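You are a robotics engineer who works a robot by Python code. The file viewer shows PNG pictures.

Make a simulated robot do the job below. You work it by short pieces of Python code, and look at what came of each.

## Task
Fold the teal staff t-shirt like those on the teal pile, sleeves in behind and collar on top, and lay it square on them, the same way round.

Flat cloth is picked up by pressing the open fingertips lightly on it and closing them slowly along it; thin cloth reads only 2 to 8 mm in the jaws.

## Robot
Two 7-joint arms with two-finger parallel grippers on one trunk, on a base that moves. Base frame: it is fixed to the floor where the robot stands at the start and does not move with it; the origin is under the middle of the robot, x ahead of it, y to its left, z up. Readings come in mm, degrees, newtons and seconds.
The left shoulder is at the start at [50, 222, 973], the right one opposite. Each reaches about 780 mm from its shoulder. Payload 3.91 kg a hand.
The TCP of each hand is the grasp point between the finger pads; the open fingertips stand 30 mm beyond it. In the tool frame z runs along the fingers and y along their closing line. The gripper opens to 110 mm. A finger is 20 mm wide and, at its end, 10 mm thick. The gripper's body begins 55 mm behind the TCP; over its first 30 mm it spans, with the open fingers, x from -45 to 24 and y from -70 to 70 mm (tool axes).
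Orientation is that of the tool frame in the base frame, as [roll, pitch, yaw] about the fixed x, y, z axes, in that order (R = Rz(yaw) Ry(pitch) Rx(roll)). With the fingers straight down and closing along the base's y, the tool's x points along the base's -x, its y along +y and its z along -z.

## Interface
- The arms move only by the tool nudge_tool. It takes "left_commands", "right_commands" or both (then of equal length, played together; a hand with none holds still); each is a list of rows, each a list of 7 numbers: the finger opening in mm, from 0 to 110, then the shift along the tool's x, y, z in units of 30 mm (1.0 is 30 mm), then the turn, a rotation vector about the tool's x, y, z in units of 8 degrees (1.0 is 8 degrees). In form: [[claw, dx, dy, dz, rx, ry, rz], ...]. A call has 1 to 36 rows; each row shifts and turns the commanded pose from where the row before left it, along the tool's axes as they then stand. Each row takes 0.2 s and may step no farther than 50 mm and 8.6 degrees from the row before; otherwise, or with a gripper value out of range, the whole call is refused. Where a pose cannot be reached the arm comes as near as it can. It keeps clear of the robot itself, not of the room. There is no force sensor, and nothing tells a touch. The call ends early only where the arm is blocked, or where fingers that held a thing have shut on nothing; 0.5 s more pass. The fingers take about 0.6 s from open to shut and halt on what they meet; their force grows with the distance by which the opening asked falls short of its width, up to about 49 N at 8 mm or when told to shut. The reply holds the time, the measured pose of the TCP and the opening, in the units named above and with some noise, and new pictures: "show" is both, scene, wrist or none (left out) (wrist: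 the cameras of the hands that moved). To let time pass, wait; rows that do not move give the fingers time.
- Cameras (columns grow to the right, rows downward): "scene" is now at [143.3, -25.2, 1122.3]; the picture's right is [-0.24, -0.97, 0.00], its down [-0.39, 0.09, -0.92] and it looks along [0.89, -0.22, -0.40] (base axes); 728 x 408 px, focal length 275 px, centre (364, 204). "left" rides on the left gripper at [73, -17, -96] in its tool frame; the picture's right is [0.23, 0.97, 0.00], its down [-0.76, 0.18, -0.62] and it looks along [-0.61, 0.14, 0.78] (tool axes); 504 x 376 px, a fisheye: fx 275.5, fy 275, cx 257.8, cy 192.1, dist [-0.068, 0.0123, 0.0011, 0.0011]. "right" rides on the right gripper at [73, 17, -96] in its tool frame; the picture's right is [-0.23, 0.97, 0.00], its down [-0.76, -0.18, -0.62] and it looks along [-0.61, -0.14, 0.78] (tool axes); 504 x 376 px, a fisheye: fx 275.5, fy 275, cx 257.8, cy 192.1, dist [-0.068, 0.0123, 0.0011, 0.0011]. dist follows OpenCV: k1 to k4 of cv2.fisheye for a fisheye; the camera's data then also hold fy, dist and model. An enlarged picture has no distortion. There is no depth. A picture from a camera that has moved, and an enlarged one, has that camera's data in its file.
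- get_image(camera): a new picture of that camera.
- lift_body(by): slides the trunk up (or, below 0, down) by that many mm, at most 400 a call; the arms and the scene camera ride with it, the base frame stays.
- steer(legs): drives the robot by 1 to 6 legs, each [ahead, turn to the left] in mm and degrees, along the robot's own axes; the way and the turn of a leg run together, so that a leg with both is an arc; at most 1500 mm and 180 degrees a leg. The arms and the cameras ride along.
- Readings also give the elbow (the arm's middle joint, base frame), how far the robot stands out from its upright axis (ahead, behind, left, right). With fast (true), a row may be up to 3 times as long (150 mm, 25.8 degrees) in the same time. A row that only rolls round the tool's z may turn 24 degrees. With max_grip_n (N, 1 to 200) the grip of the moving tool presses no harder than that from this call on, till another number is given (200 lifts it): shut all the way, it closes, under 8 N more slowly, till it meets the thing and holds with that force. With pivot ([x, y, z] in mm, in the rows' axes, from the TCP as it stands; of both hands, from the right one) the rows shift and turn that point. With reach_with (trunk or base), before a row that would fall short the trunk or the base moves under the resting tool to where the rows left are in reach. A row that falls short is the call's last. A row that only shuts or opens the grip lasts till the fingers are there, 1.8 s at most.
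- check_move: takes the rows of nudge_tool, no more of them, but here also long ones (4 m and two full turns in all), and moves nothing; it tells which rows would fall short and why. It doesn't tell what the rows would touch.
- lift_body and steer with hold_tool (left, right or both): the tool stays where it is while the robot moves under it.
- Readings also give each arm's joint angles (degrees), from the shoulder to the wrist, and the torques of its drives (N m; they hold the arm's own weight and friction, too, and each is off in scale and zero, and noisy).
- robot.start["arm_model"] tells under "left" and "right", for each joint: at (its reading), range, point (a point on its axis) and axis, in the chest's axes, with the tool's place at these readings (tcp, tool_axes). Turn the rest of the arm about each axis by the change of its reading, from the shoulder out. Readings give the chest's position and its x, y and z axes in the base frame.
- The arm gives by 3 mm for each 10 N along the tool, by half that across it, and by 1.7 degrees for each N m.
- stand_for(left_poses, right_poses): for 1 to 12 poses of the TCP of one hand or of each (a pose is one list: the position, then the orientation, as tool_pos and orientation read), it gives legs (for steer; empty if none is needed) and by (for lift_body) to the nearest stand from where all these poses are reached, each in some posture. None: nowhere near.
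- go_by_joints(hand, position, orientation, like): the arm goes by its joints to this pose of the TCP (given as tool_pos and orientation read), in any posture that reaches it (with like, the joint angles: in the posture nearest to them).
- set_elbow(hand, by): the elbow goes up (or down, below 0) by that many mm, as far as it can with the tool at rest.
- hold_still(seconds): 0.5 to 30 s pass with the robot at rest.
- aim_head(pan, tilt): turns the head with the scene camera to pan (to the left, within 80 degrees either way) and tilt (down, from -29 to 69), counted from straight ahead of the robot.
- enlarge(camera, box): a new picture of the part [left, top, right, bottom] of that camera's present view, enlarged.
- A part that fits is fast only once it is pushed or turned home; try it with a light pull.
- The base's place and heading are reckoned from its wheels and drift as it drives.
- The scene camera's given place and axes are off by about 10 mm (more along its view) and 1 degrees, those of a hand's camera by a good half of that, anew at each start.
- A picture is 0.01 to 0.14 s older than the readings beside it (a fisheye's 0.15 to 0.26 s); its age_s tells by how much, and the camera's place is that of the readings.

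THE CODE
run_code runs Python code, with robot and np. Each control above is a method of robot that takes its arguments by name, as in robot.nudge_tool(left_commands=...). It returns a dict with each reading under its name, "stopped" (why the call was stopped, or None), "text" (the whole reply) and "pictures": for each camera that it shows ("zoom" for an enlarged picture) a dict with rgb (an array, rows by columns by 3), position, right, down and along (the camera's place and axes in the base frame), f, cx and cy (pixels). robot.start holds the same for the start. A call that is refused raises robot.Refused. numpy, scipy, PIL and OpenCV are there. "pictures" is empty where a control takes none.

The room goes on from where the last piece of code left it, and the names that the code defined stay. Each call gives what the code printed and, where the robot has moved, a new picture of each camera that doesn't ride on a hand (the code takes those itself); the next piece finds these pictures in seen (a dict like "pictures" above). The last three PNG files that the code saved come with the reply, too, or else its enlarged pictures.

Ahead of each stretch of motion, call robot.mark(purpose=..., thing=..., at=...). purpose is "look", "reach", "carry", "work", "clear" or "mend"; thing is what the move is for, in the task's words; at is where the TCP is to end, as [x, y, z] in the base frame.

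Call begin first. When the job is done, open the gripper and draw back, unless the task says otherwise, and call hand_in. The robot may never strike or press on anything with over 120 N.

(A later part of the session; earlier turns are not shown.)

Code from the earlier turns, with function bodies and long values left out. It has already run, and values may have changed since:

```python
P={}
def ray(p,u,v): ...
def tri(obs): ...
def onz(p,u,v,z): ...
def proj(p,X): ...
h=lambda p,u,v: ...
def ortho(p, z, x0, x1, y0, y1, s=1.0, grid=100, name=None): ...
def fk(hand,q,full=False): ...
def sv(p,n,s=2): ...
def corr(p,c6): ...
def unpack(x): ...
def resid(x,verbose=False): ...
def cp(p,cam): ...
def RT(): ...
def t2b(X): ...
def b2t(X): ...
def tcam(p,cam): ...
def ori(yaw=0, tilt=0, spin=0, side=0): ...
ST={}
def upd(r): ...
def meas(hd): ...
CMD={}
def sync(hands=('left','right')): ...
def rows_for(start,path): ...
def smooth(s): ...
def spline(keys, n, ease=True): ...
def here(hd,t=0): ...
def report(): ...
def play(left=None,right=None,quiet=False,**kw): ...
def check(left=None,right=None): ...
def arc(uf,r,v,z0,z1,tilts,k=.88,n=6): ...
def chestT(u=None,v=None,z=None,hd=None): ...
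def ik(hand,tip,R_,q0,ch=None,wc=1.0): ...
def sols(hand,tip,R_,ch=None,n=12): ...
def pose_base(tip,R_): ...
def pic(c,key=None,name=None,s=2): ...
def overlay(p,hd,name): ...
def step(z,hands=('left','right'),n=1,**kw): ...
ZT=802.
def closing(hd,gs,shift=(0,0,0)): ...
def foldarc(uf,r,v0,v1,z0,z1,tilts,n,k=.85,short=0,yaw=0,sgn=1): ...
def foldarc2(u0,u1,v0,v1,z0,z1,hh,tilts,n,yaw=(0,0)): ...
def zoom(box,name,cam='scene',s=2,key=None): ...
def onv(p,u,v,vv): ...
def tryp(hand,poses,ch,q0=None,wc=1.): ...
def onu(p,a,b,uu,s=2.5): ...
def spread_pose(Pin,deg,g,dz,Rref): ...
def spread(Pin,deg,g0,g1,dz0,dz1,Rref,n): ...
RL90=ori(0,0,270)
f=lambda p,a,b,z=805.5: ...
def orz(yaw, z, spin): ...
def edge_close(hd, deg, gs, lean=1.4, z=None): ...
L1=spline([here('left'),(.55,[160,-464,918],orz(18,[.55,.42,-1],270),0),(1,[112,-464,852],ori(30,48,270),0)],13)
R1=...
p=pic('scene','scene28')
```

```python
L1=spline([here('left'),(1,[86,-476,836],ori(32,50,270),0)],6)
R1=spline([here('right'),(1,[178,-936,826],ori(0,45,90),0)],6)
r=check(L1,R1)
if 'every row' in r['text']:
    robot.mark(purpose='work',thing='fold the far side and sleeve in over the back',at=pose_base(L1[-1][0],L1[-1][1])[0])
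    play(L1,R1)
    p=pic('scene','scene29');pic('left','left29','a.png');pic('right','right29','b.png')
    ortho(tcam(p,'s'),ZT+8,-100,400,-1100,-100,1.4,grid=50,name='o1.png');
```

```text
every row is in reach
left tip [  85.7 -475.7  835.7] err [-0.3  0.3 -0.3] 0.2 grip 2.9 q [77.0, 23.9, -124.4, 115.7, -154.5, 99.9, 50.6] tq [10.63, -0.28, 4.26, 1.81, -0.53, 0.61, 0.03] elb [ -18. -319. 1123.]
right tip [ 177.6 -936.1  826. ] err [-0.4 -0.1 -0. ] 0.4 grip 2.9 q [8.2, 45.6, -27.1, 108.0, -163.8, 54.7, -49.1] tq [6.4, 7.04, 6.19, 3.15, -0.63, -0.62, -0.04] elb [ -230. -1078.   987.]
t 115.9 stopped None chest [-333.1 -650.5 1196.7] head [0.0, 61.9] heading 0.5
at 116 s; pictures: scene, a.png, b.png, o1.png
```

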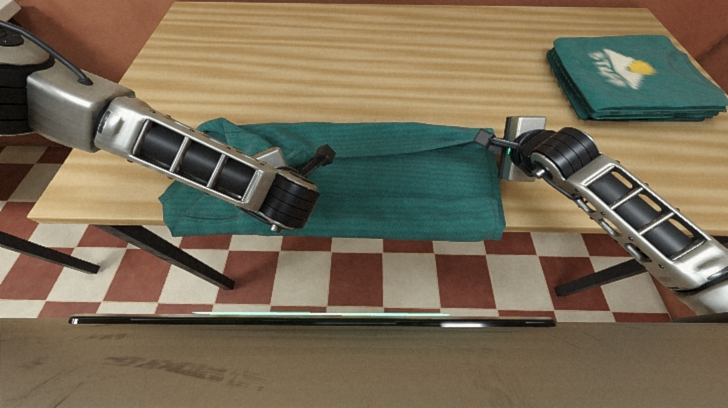

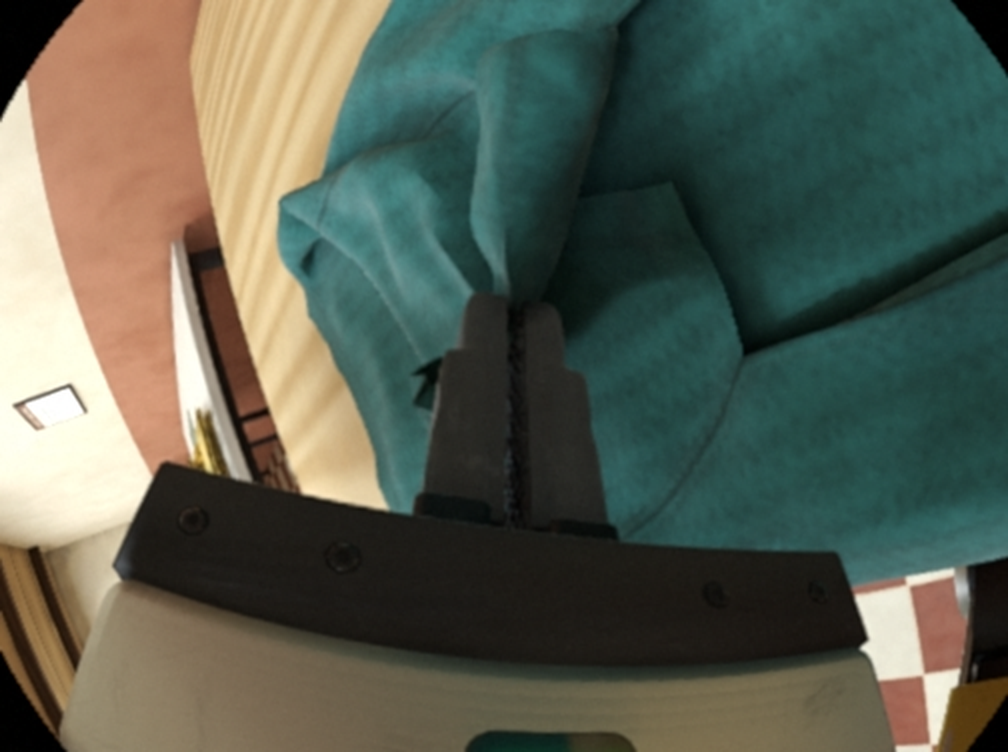

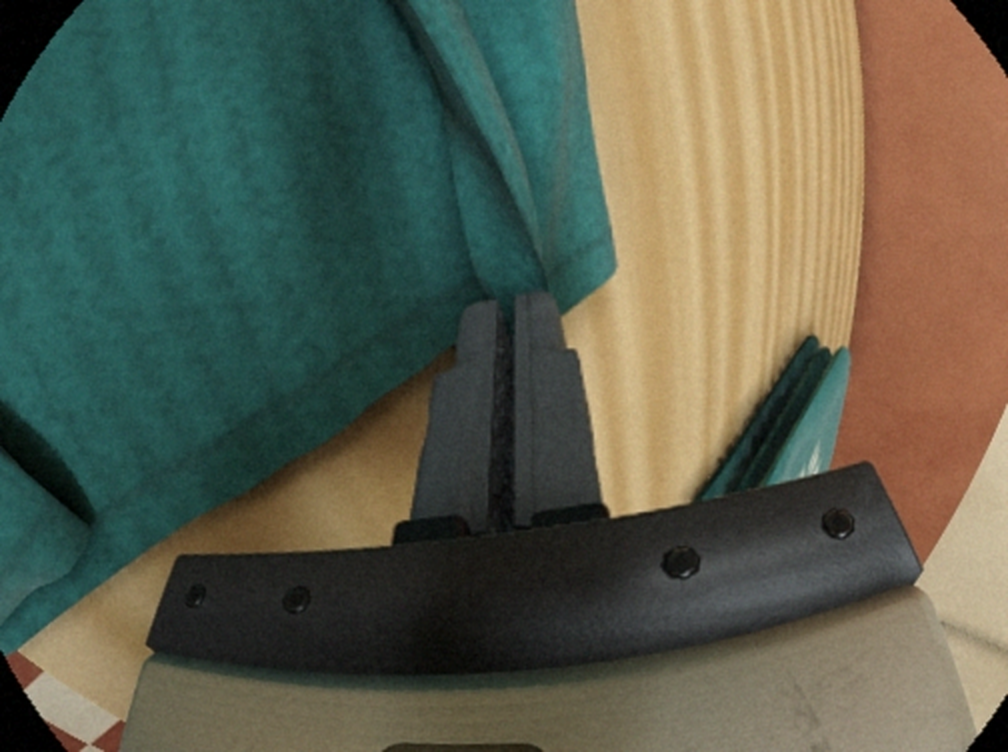

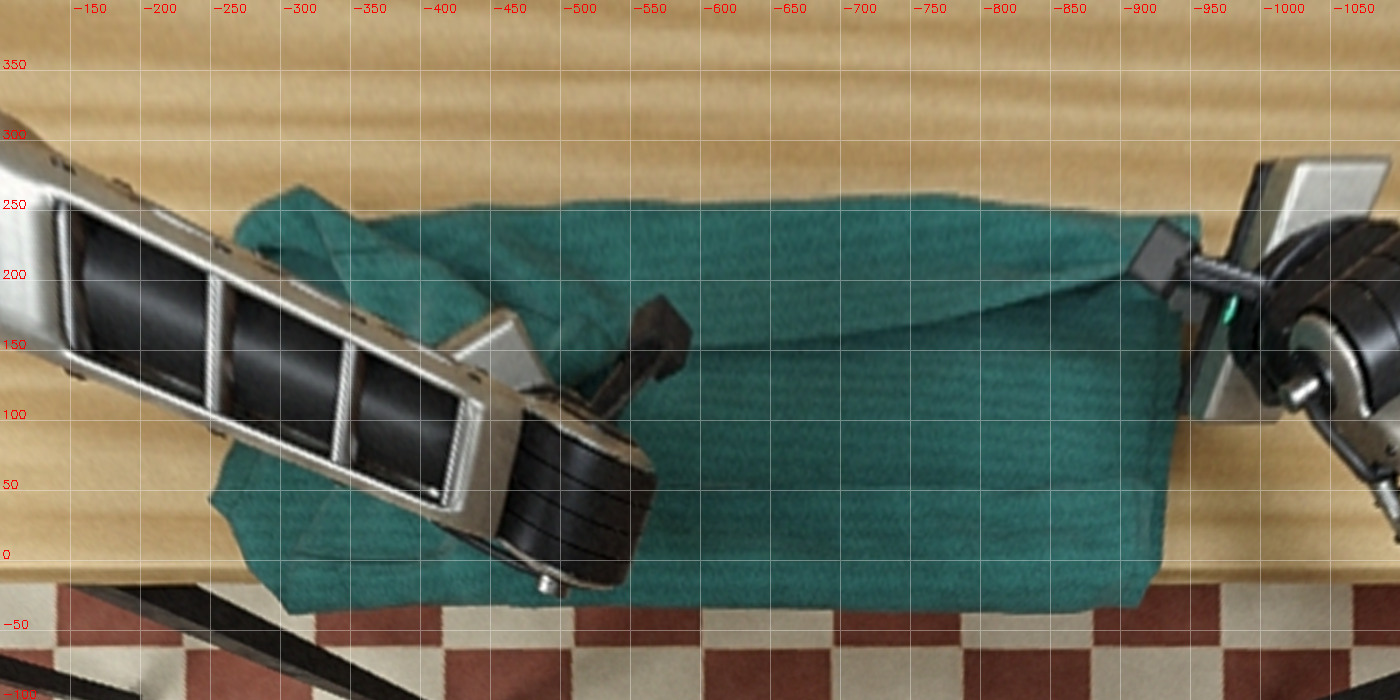

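```python
pl,Rl=CMD['left'];pr,Rr_=CMD['right']
L1=[(pl+[0,0,2],Rl,20),(pl+[-2,-1,4],Rl,20)]+spline([(0,pl+[-2,-1,4],Rl,20),(.4,pl+[-42,-26,18],Rl,20),(1,[10,-400,915],ori(10,15,270),20)],11,ease=False)
R1=[(pr+[0,0,2],Rr_,20),(pr+[-2,0,4],Rr_,20)]+spline([(0,pr+[-2,0,4],Rr_,20),(.4,pr+[-48,0,10],ori(0,38,90),20),(1,[130,-960,895],ori(0,5,90),20)],11,ease=False)
r=check(L1,R1)
if 'every row' in r['text']:
    robot.mark(purpose='clear',thing='let go of the far cuff and hem corner',at=pose_base(L1[-1][0],L1[-1][1])[0])
    play(L1,R1)
    p=pic('scene','scene30');pic('left','left30','a.png');pic('right','right30','b.png')
    ortho(tcam(p,'s'),ZT+8,-100,400,-1100,-100,1.4,grid=50,name='o1.png');
```

```text
every row is in reach
left tip [  10.1 -400.8  915.1] err [ 0.1 -0.8  0.1] 0.4 grip 19.8 q [105.2, 66.5, -124.2, 137.7, -117.2, 70.0, -4.2] tq [7.07, -1.76, 4.6, 0.89, -0.43, 0.01, 0.02] elb [-157. -159. 1220.]
right tip [ 129.9 -959.8  895.2] err [-0.1  0.2  0.2] 0.1 grip 19.8 q [36.2, 46.7, -29.7, 99.4, -124.9, 103.7, -61.5] tq [10.21, 5.8, 6.05, 1.56, -0.19, -0.02, -0.12] elb [ -139. -1081.  1036.]
t 119.5 stopped None chest [-333.1 -650.8 1195.7] head [0.0, 61.9] heading 0.5
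at 119 s; pictures: scene, a.png, b.png, o1.png
```

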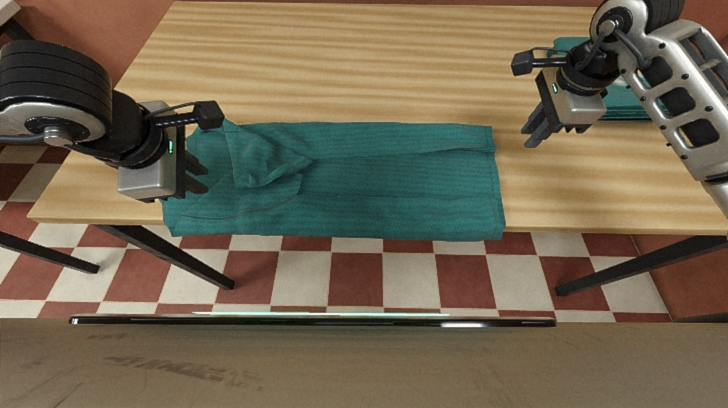

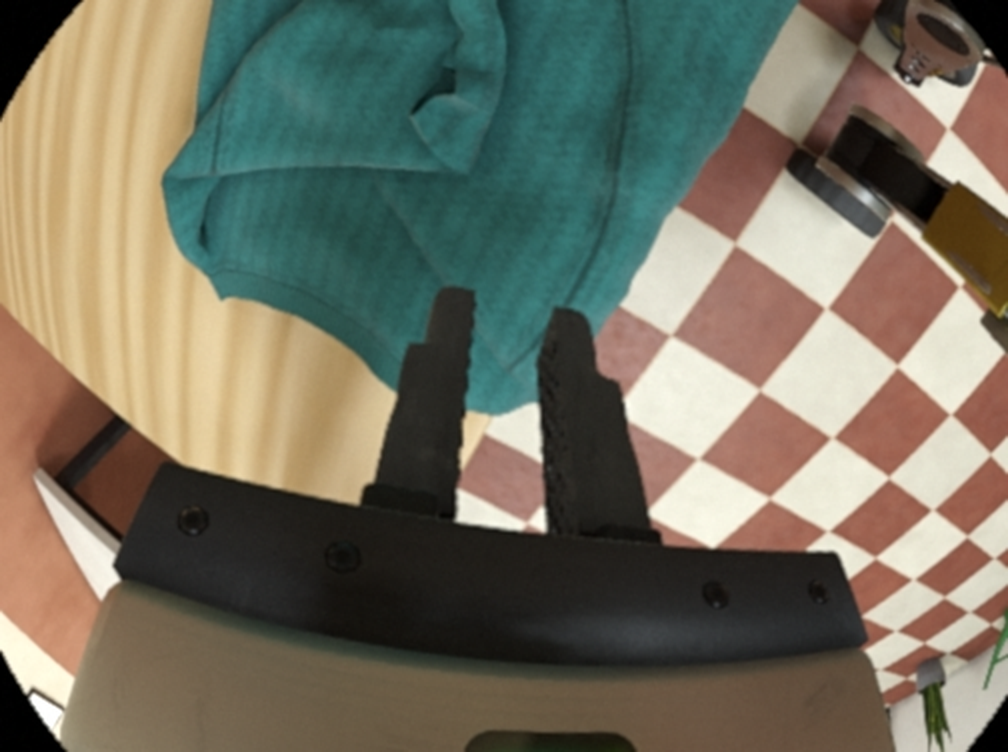

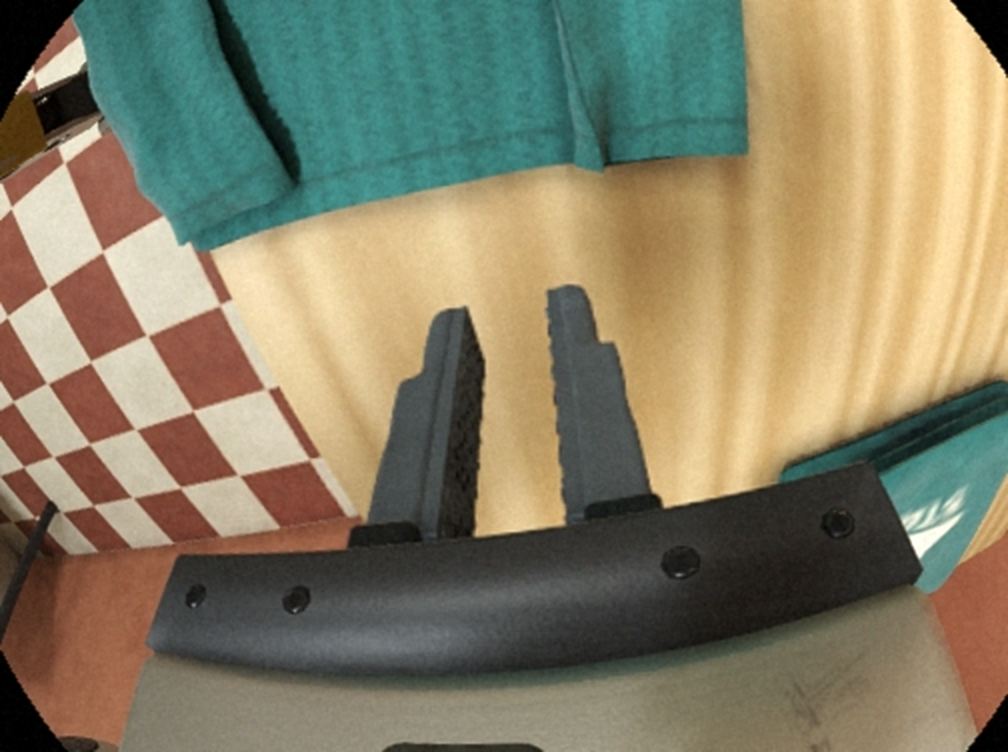

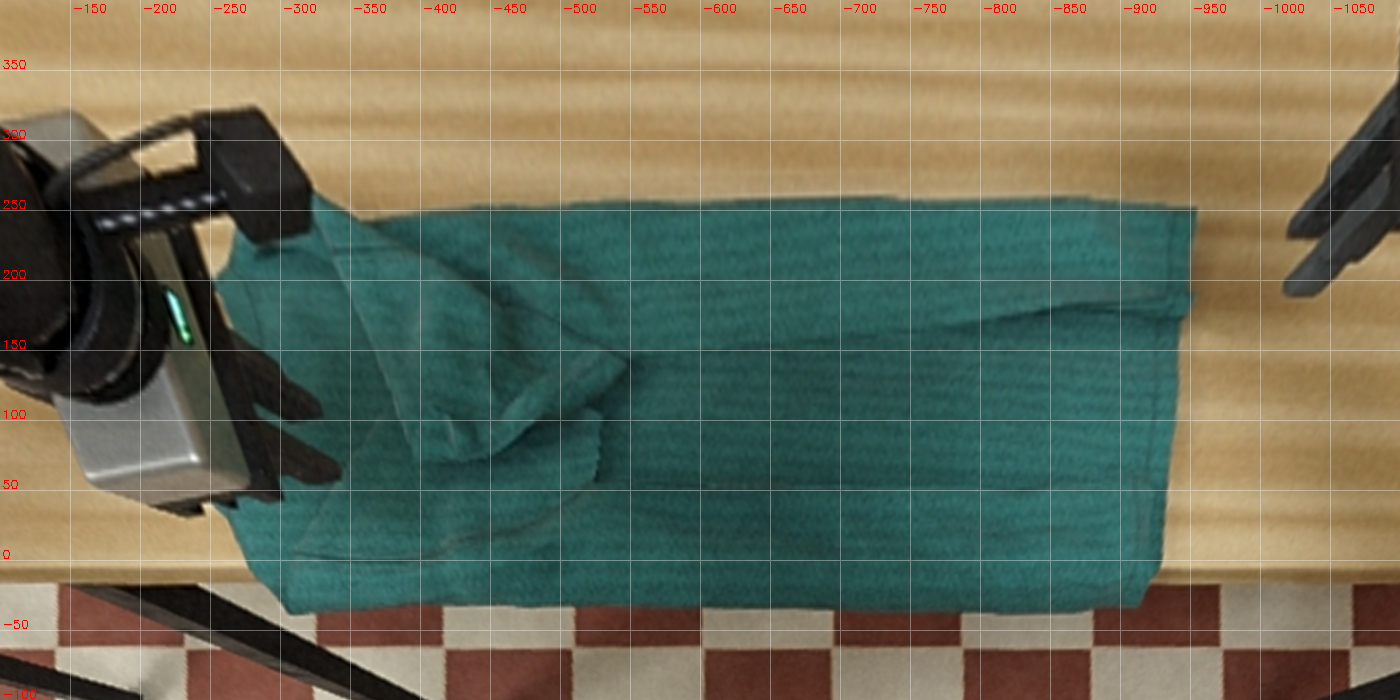

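```python
z=zoom([190,105,330,205],'a.png',key='z30');zoom([60,0,290,190],'b.png',cam='left',key='lz30',s=2.5)
s_=tcam(P['scene30'],'s');l=tcam(P['left30'],'l');rr=tcam(P['right30'],'r');s29=tcam(P['scene29'],'s');l29=tcam(P['left29'],'l')
print('peak',tri([(s29,222,117.5),h(l29,280,200),h(l,165,178)]))
print('far neck',tri([(tcam(P['scene27'],'s'),158,205),h(l,222,300)]))
print('hem far corner',tri([(s_,492,126.5),h(rr,749,154)]),'flap corner',tri([(s_,495,147),h(rr,604,171)]))
print(s_['position'])
```

```text
peak (array([ 237.3, -336.1,  835.4]), [1.4, 0.4, 1.0])
far neck (array([ 199.3, -247.1,  805.1]), [2.0, 2.0])
hem far corner (array([ 240.4, -949.3,  819.8]), [1.0, 1.0]) flap corner (array([ 176.2, -943.9,  822.6]), [1.5, 1.5])
[-227.03611482 -661.98333973 1284.30881988]
at 119 s; pictures: a.png, b.png
```

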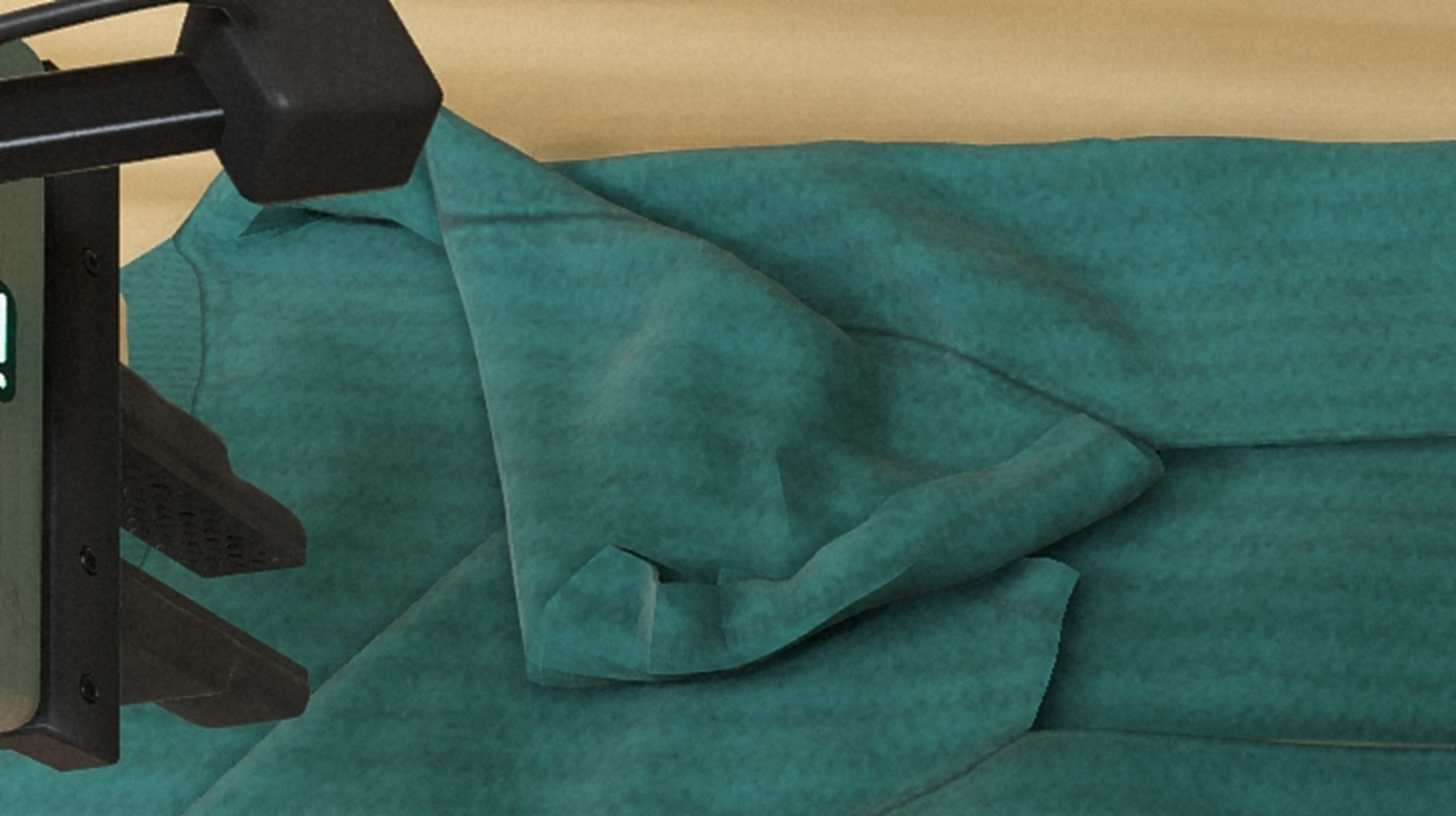

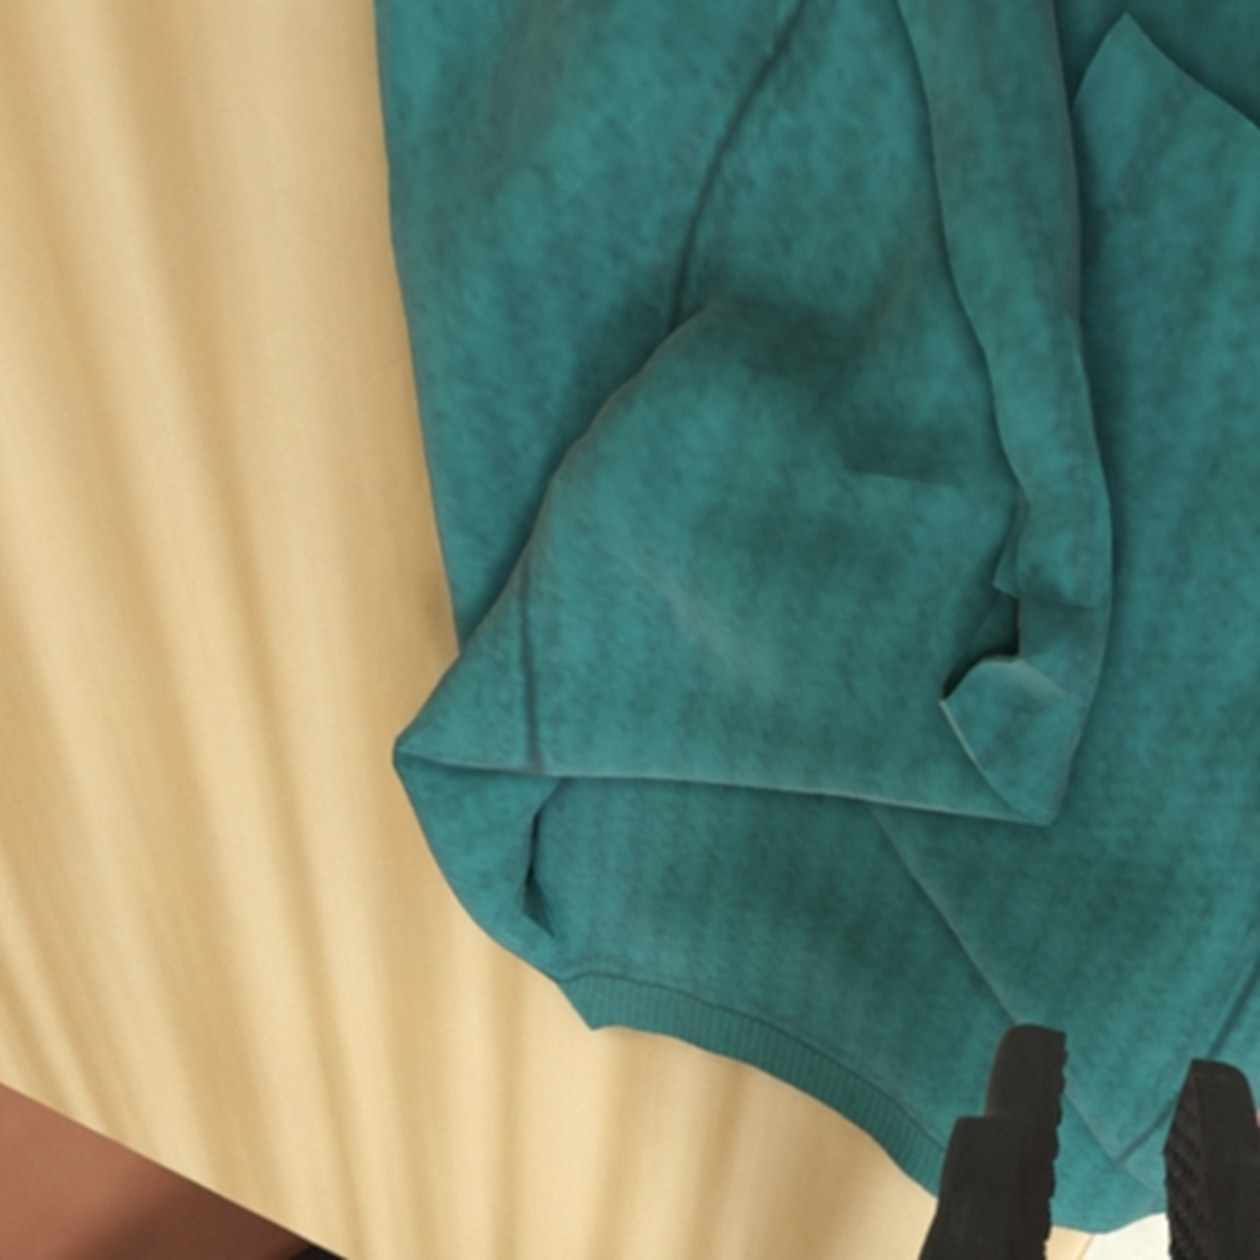

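```python
RS=ori(8,0,180)
L1=spline([here('left'),(.75,[132,-422,862],ori(8,0,190),32),(1,[134,-424,817],RS,32)],14,ease=False)
L1=[(a,b,32) for a,b,c in L1]
L2=spline([(0,)+L1[-1],(.82,[18,-440,816],RS,32),(1,[0,-440,842],RS,32)],14,ease=False)
L3=spline([(0,)+L2[-1],(1,[15,-400,900],RS,32)],4,ease=False)
r=check(L1+L2+L3)
if 'every row' in r['text']:
    robot.mark(purpose='work',thing='smooth the far sleeve',at=pose_base(L2[-1][0],L2[-1][1])[0])
    play(L1+L2+L3)
    p=pic('scene','scene31');pic('left','left31','b.png');zoom([150,100,350,240],'a.png')
    ortho(tcam(p,'s'),ZT+8,-100,400,-1100,-100,1.4,grid=50,name='o1.png');
```

```text
every row is in reach
left tip [  14.7 -400.   900.2] err [-0.3 -0.   0.2] 0.1 grip 32.0 q [98.9, 62.3, -116.8, 123.8, -97.2, 71.9, 68.9] tq [9.35, -1.05, 5.48, 0.79, 0.0, 0.03, -0.08] elb [-135. -170. 1212.]
right tip [ 130.2 -959.6  895.1] err [0.2 0.4 0.1] 0.2 grip 19.8 q [36.6, 47.3, -30.8, 99.5, -124.4, 102.9, -61.1] tq [9.68, 6.54, 6.31, 1.63, -0.08, -0.07, -0.1] elb [ -140. -1083.  1039.]
t 126.3 stopped None chest [-333.1 -650.5 1196.7] head [0.0, 61.9] heading 0.5
at 126 s; pictures: scene, b.png, a.png, o1.png
```

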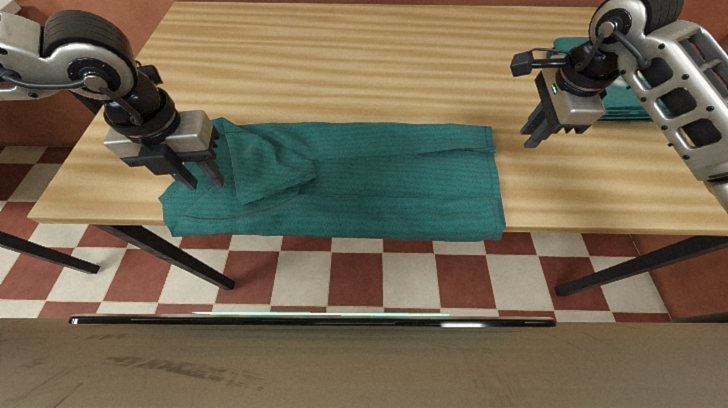

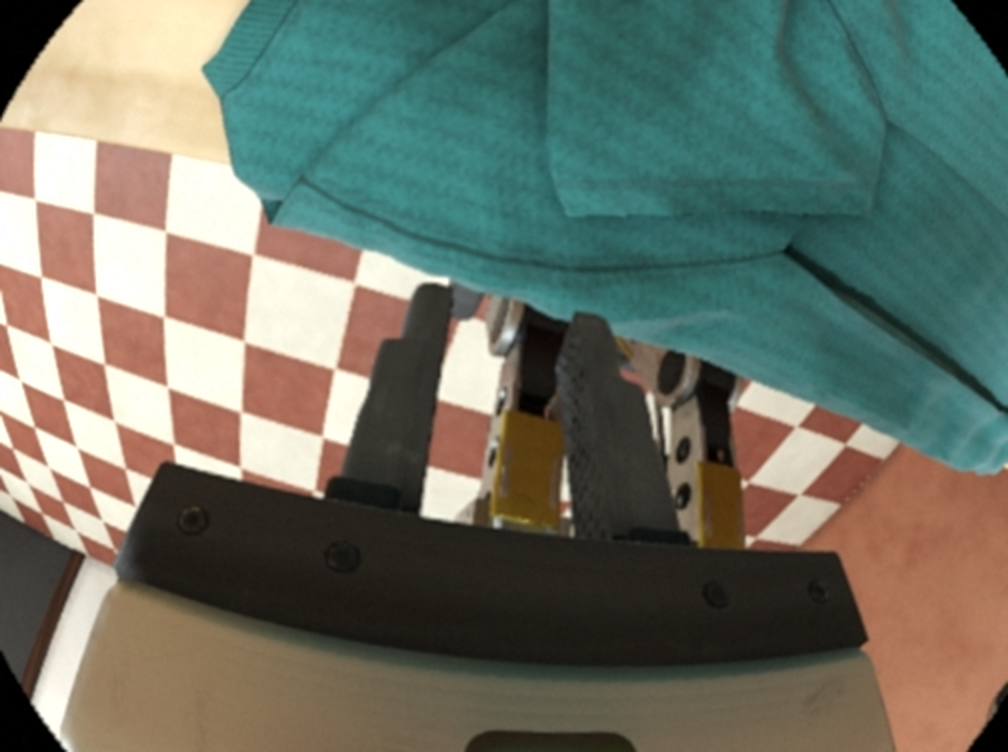

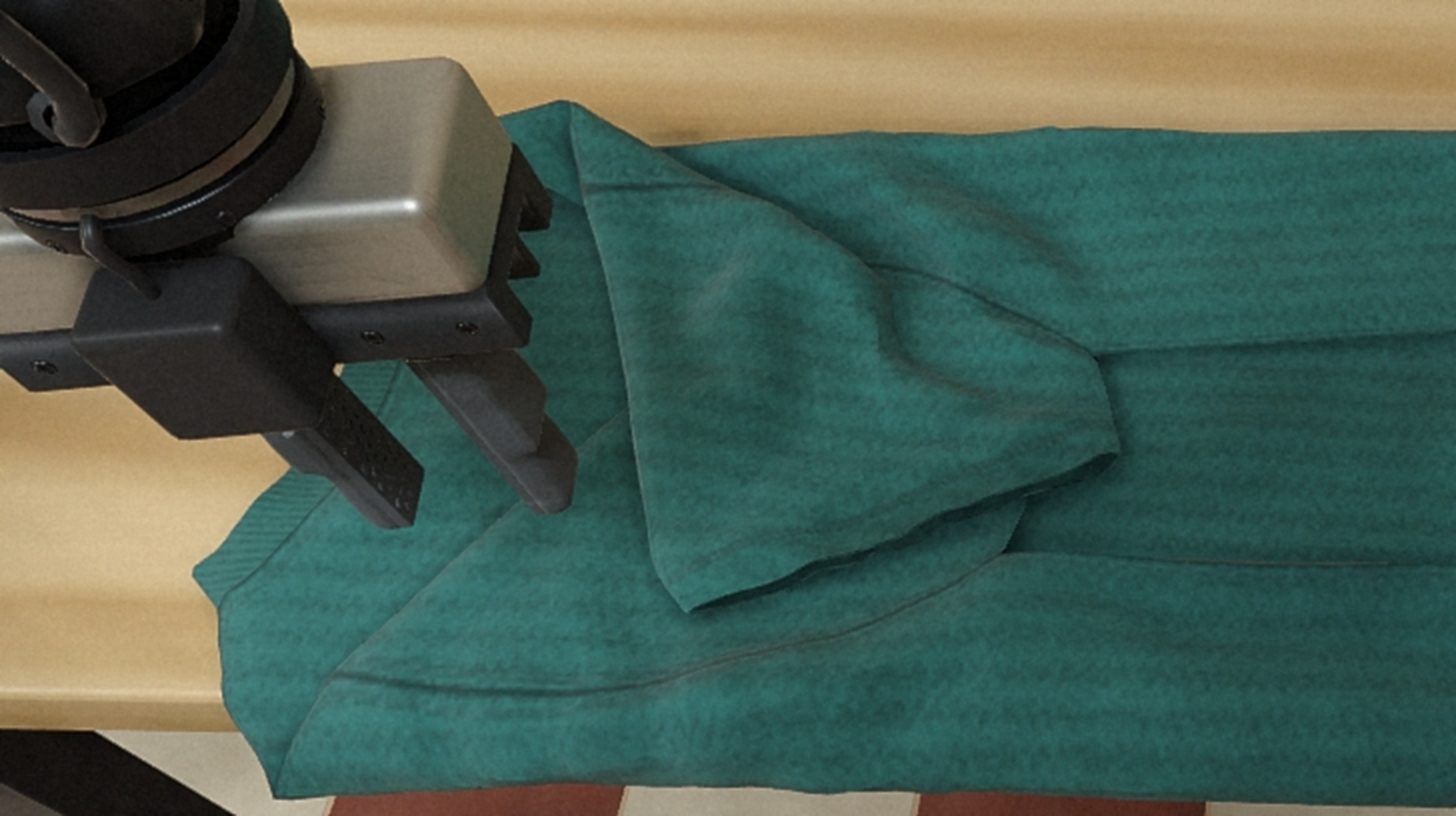

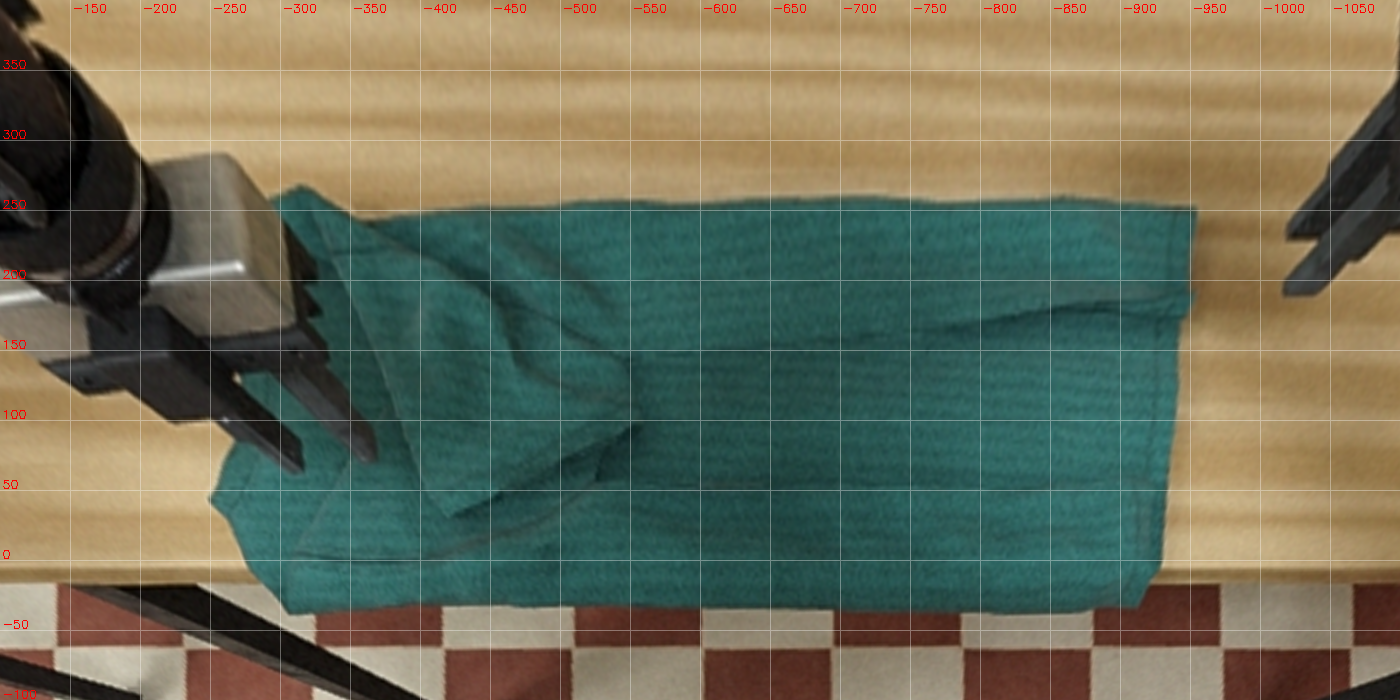

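```python
RS=ori(0,0,180)
L1=spline([here('left'),(.75,[205,-366,866],RS,16),(1,[218,-360,816],RS,16)],12,ease=False)
L1=[(a,b,16) for a,b,c in L1]
L2=spline([(0,)+L1[-1],(1,[160,-358,815],RS,16)],7)
r=check(L1+L2)
if 'every row' in r['text']:
    robot.mark(purpose='work',thing='smooth the far shoulder',at=pose_base(L2[-1][0],L2[-1][1])[0])
    play(L1+L2)
    p=pic('scene','scene32');pic('left','left32','b.png');zoom([150,100,350,240],'a.png')
    ortho(tcam(p,'s'),ZT+8,-100,400,-1100,-100,1.4,grid=50,name='o1.png');
```

```text
every row is in reach
left tip [ 159.8 -357.9  815.1] err [-0.2  0.1  0.1] 0.3 grip 15.8 q [85.1, 43.9, -114.6, 78.5, -87.8, 61.7, 34.0] tq [13.6, 0.84, 5.5, 0.39, -0.02, 0.05, -0.08] elb [ -63. -231. 1170.]
right tip [ 130.2 -959.6  895.1] err [0.2 0.4 0.1] 0.2 grip 19.8 q [36.5, 47.3, -30.8, 99.4, -124.5, 102.8, -61.1] tq [9.54, 6.08, 6.49, 2.1, -0.02, -0.1, -0.11] elb [ -140. -1083.  1039.]
t 130.4 stopped None chest [-333.1 -650.5 1197.6] head [0.0, 61.9] heading 0.5
at 131 s; pictures: scene, b.png, a.png, o1.png
```

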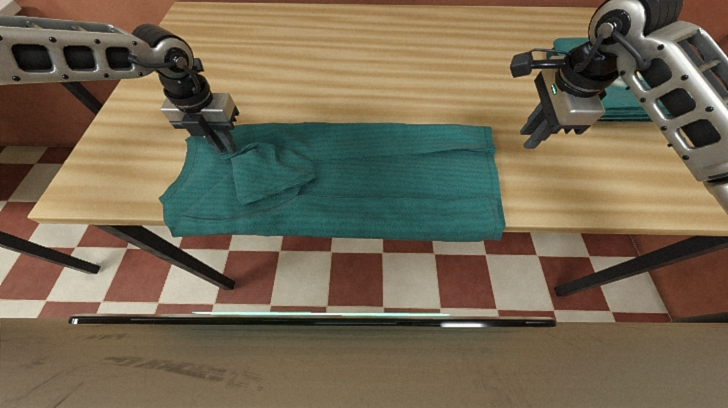

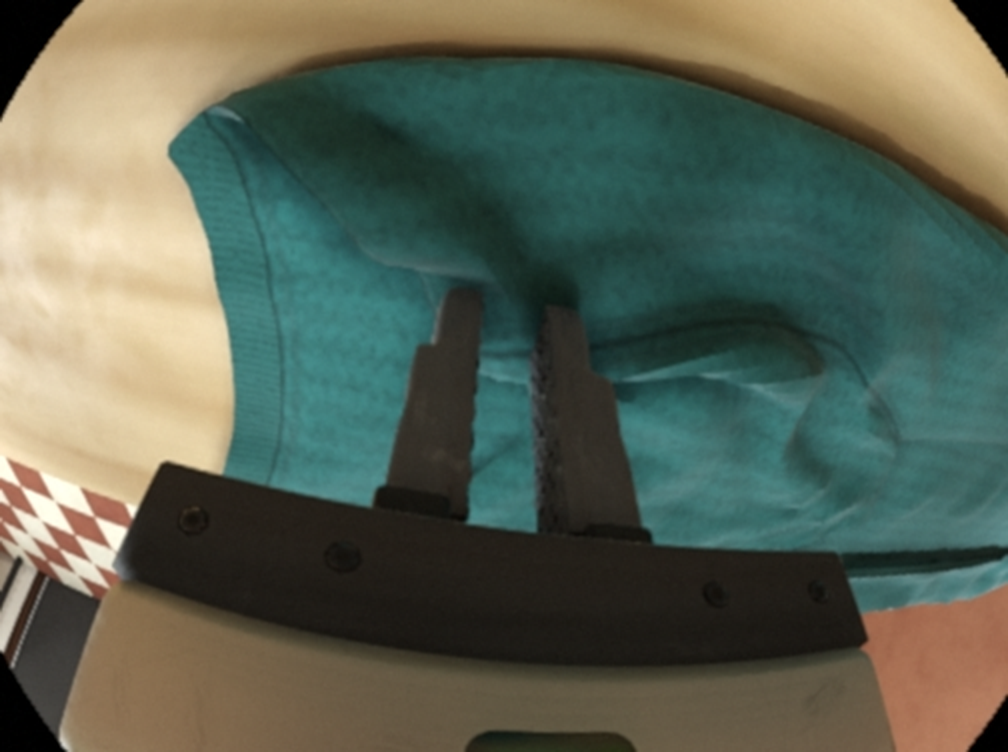

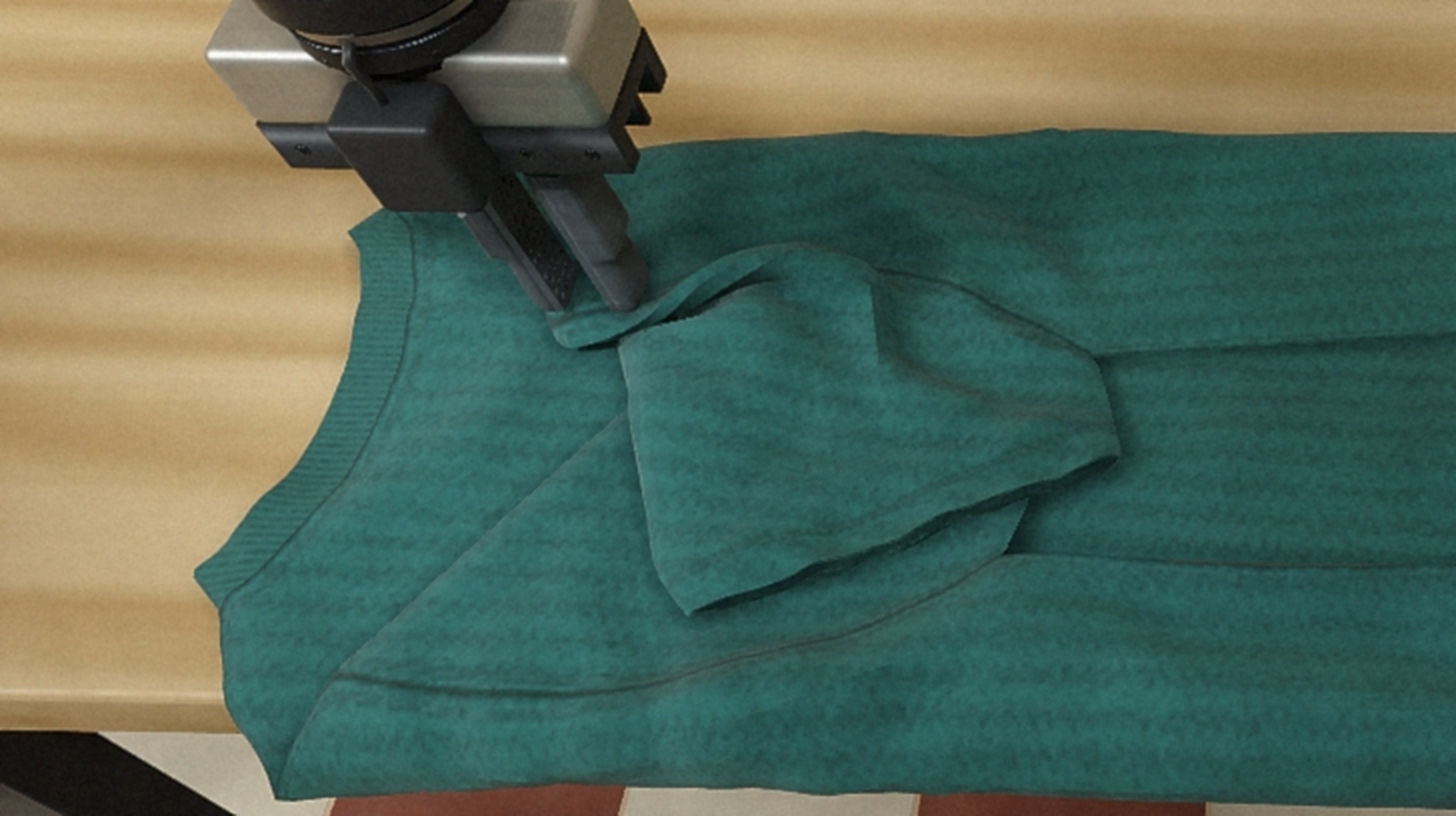

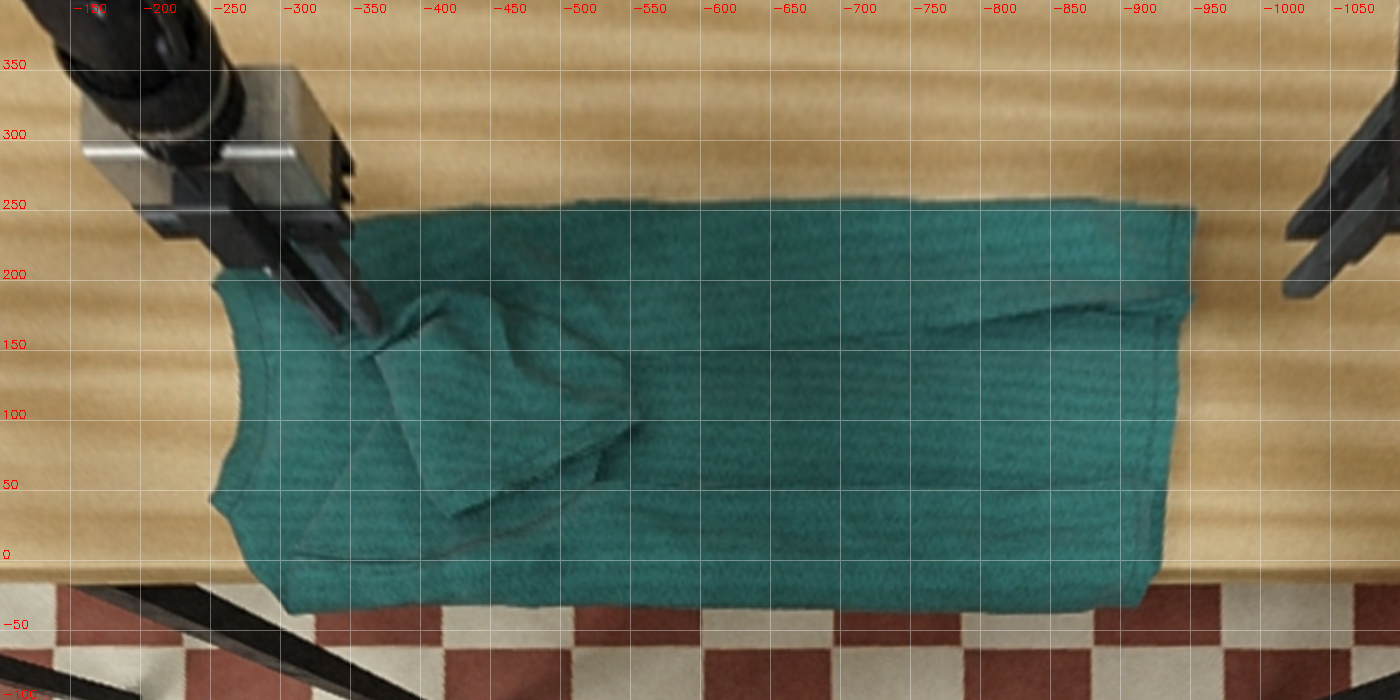

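```python
Pin=[203,-398,803.5]
a0=spread_pose([200,-394,848],190,12,6,RL90);a2=spread_pose(Pin,190,12,6,RL90)
L1=spline([here('left'),(.2,[165,-358,846],ori(0,-2,195),12),(.78,)+a0,(1,)+a2],17,ease=False)
L1=[(a,b,12) for a,b,c in L1]
L2=spread(Pin,190,12,108,6,10,RL90,12)
e=L2[-1];L3=spline([(0,)+e,(.5,e[0]+[-4,0,35],e[1],108),(1,e[0]+[-30,20,75],ori(8,0,270),80)],6,ease=False)
r=check(L1+L2+L3)
if 'every row' in r['text']:
    robot.mark(purpose='work',thing='smooth the far sleeve',at=pose_base(L2[-1][0],L2[-1][1])[0])
    play(L1+L2+L3)
    p=pic('scene','scene33');pic('left','left33','b.png');zoom([150,100,350,240],'a.png')
    ortho(tcam(p,'s'),ZT+8,-100,400,-1100,-100,1.4,grid=50,name='o1.png');
```

```text
every row is in reach
left tip [ 114.6 -387.5  884.1] err [-0.5  0.7  0.6] 0.4 grip 79.9 q [92.4, 51.4, -110.9, 98.6, -91.8, 70.9, -35.1] tq [11.22, -0.6, 6.03, 0.2, 0.03, 0.02, -0.09] elb [ -88. -205. 1199.]
right tip [ 130.  -960.   895.2] err [0.  0.  0.2] 0.2 grip 19.8 q [36.5, 47.4, -30.7, 99.4, -124.4, 102.8, -61.1] tq [9.79, 6.17, 6.34, 1.7, -0.09, -0.09, -0.1] elb [ -140. -1083.  1040.]
t 138.0 stopped None chest [-333.  -650.5 1197.5] head [0.0, 61.9] heading 0.5
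at 138 s; pictures: scene, b.png, a.png, o1.png
```

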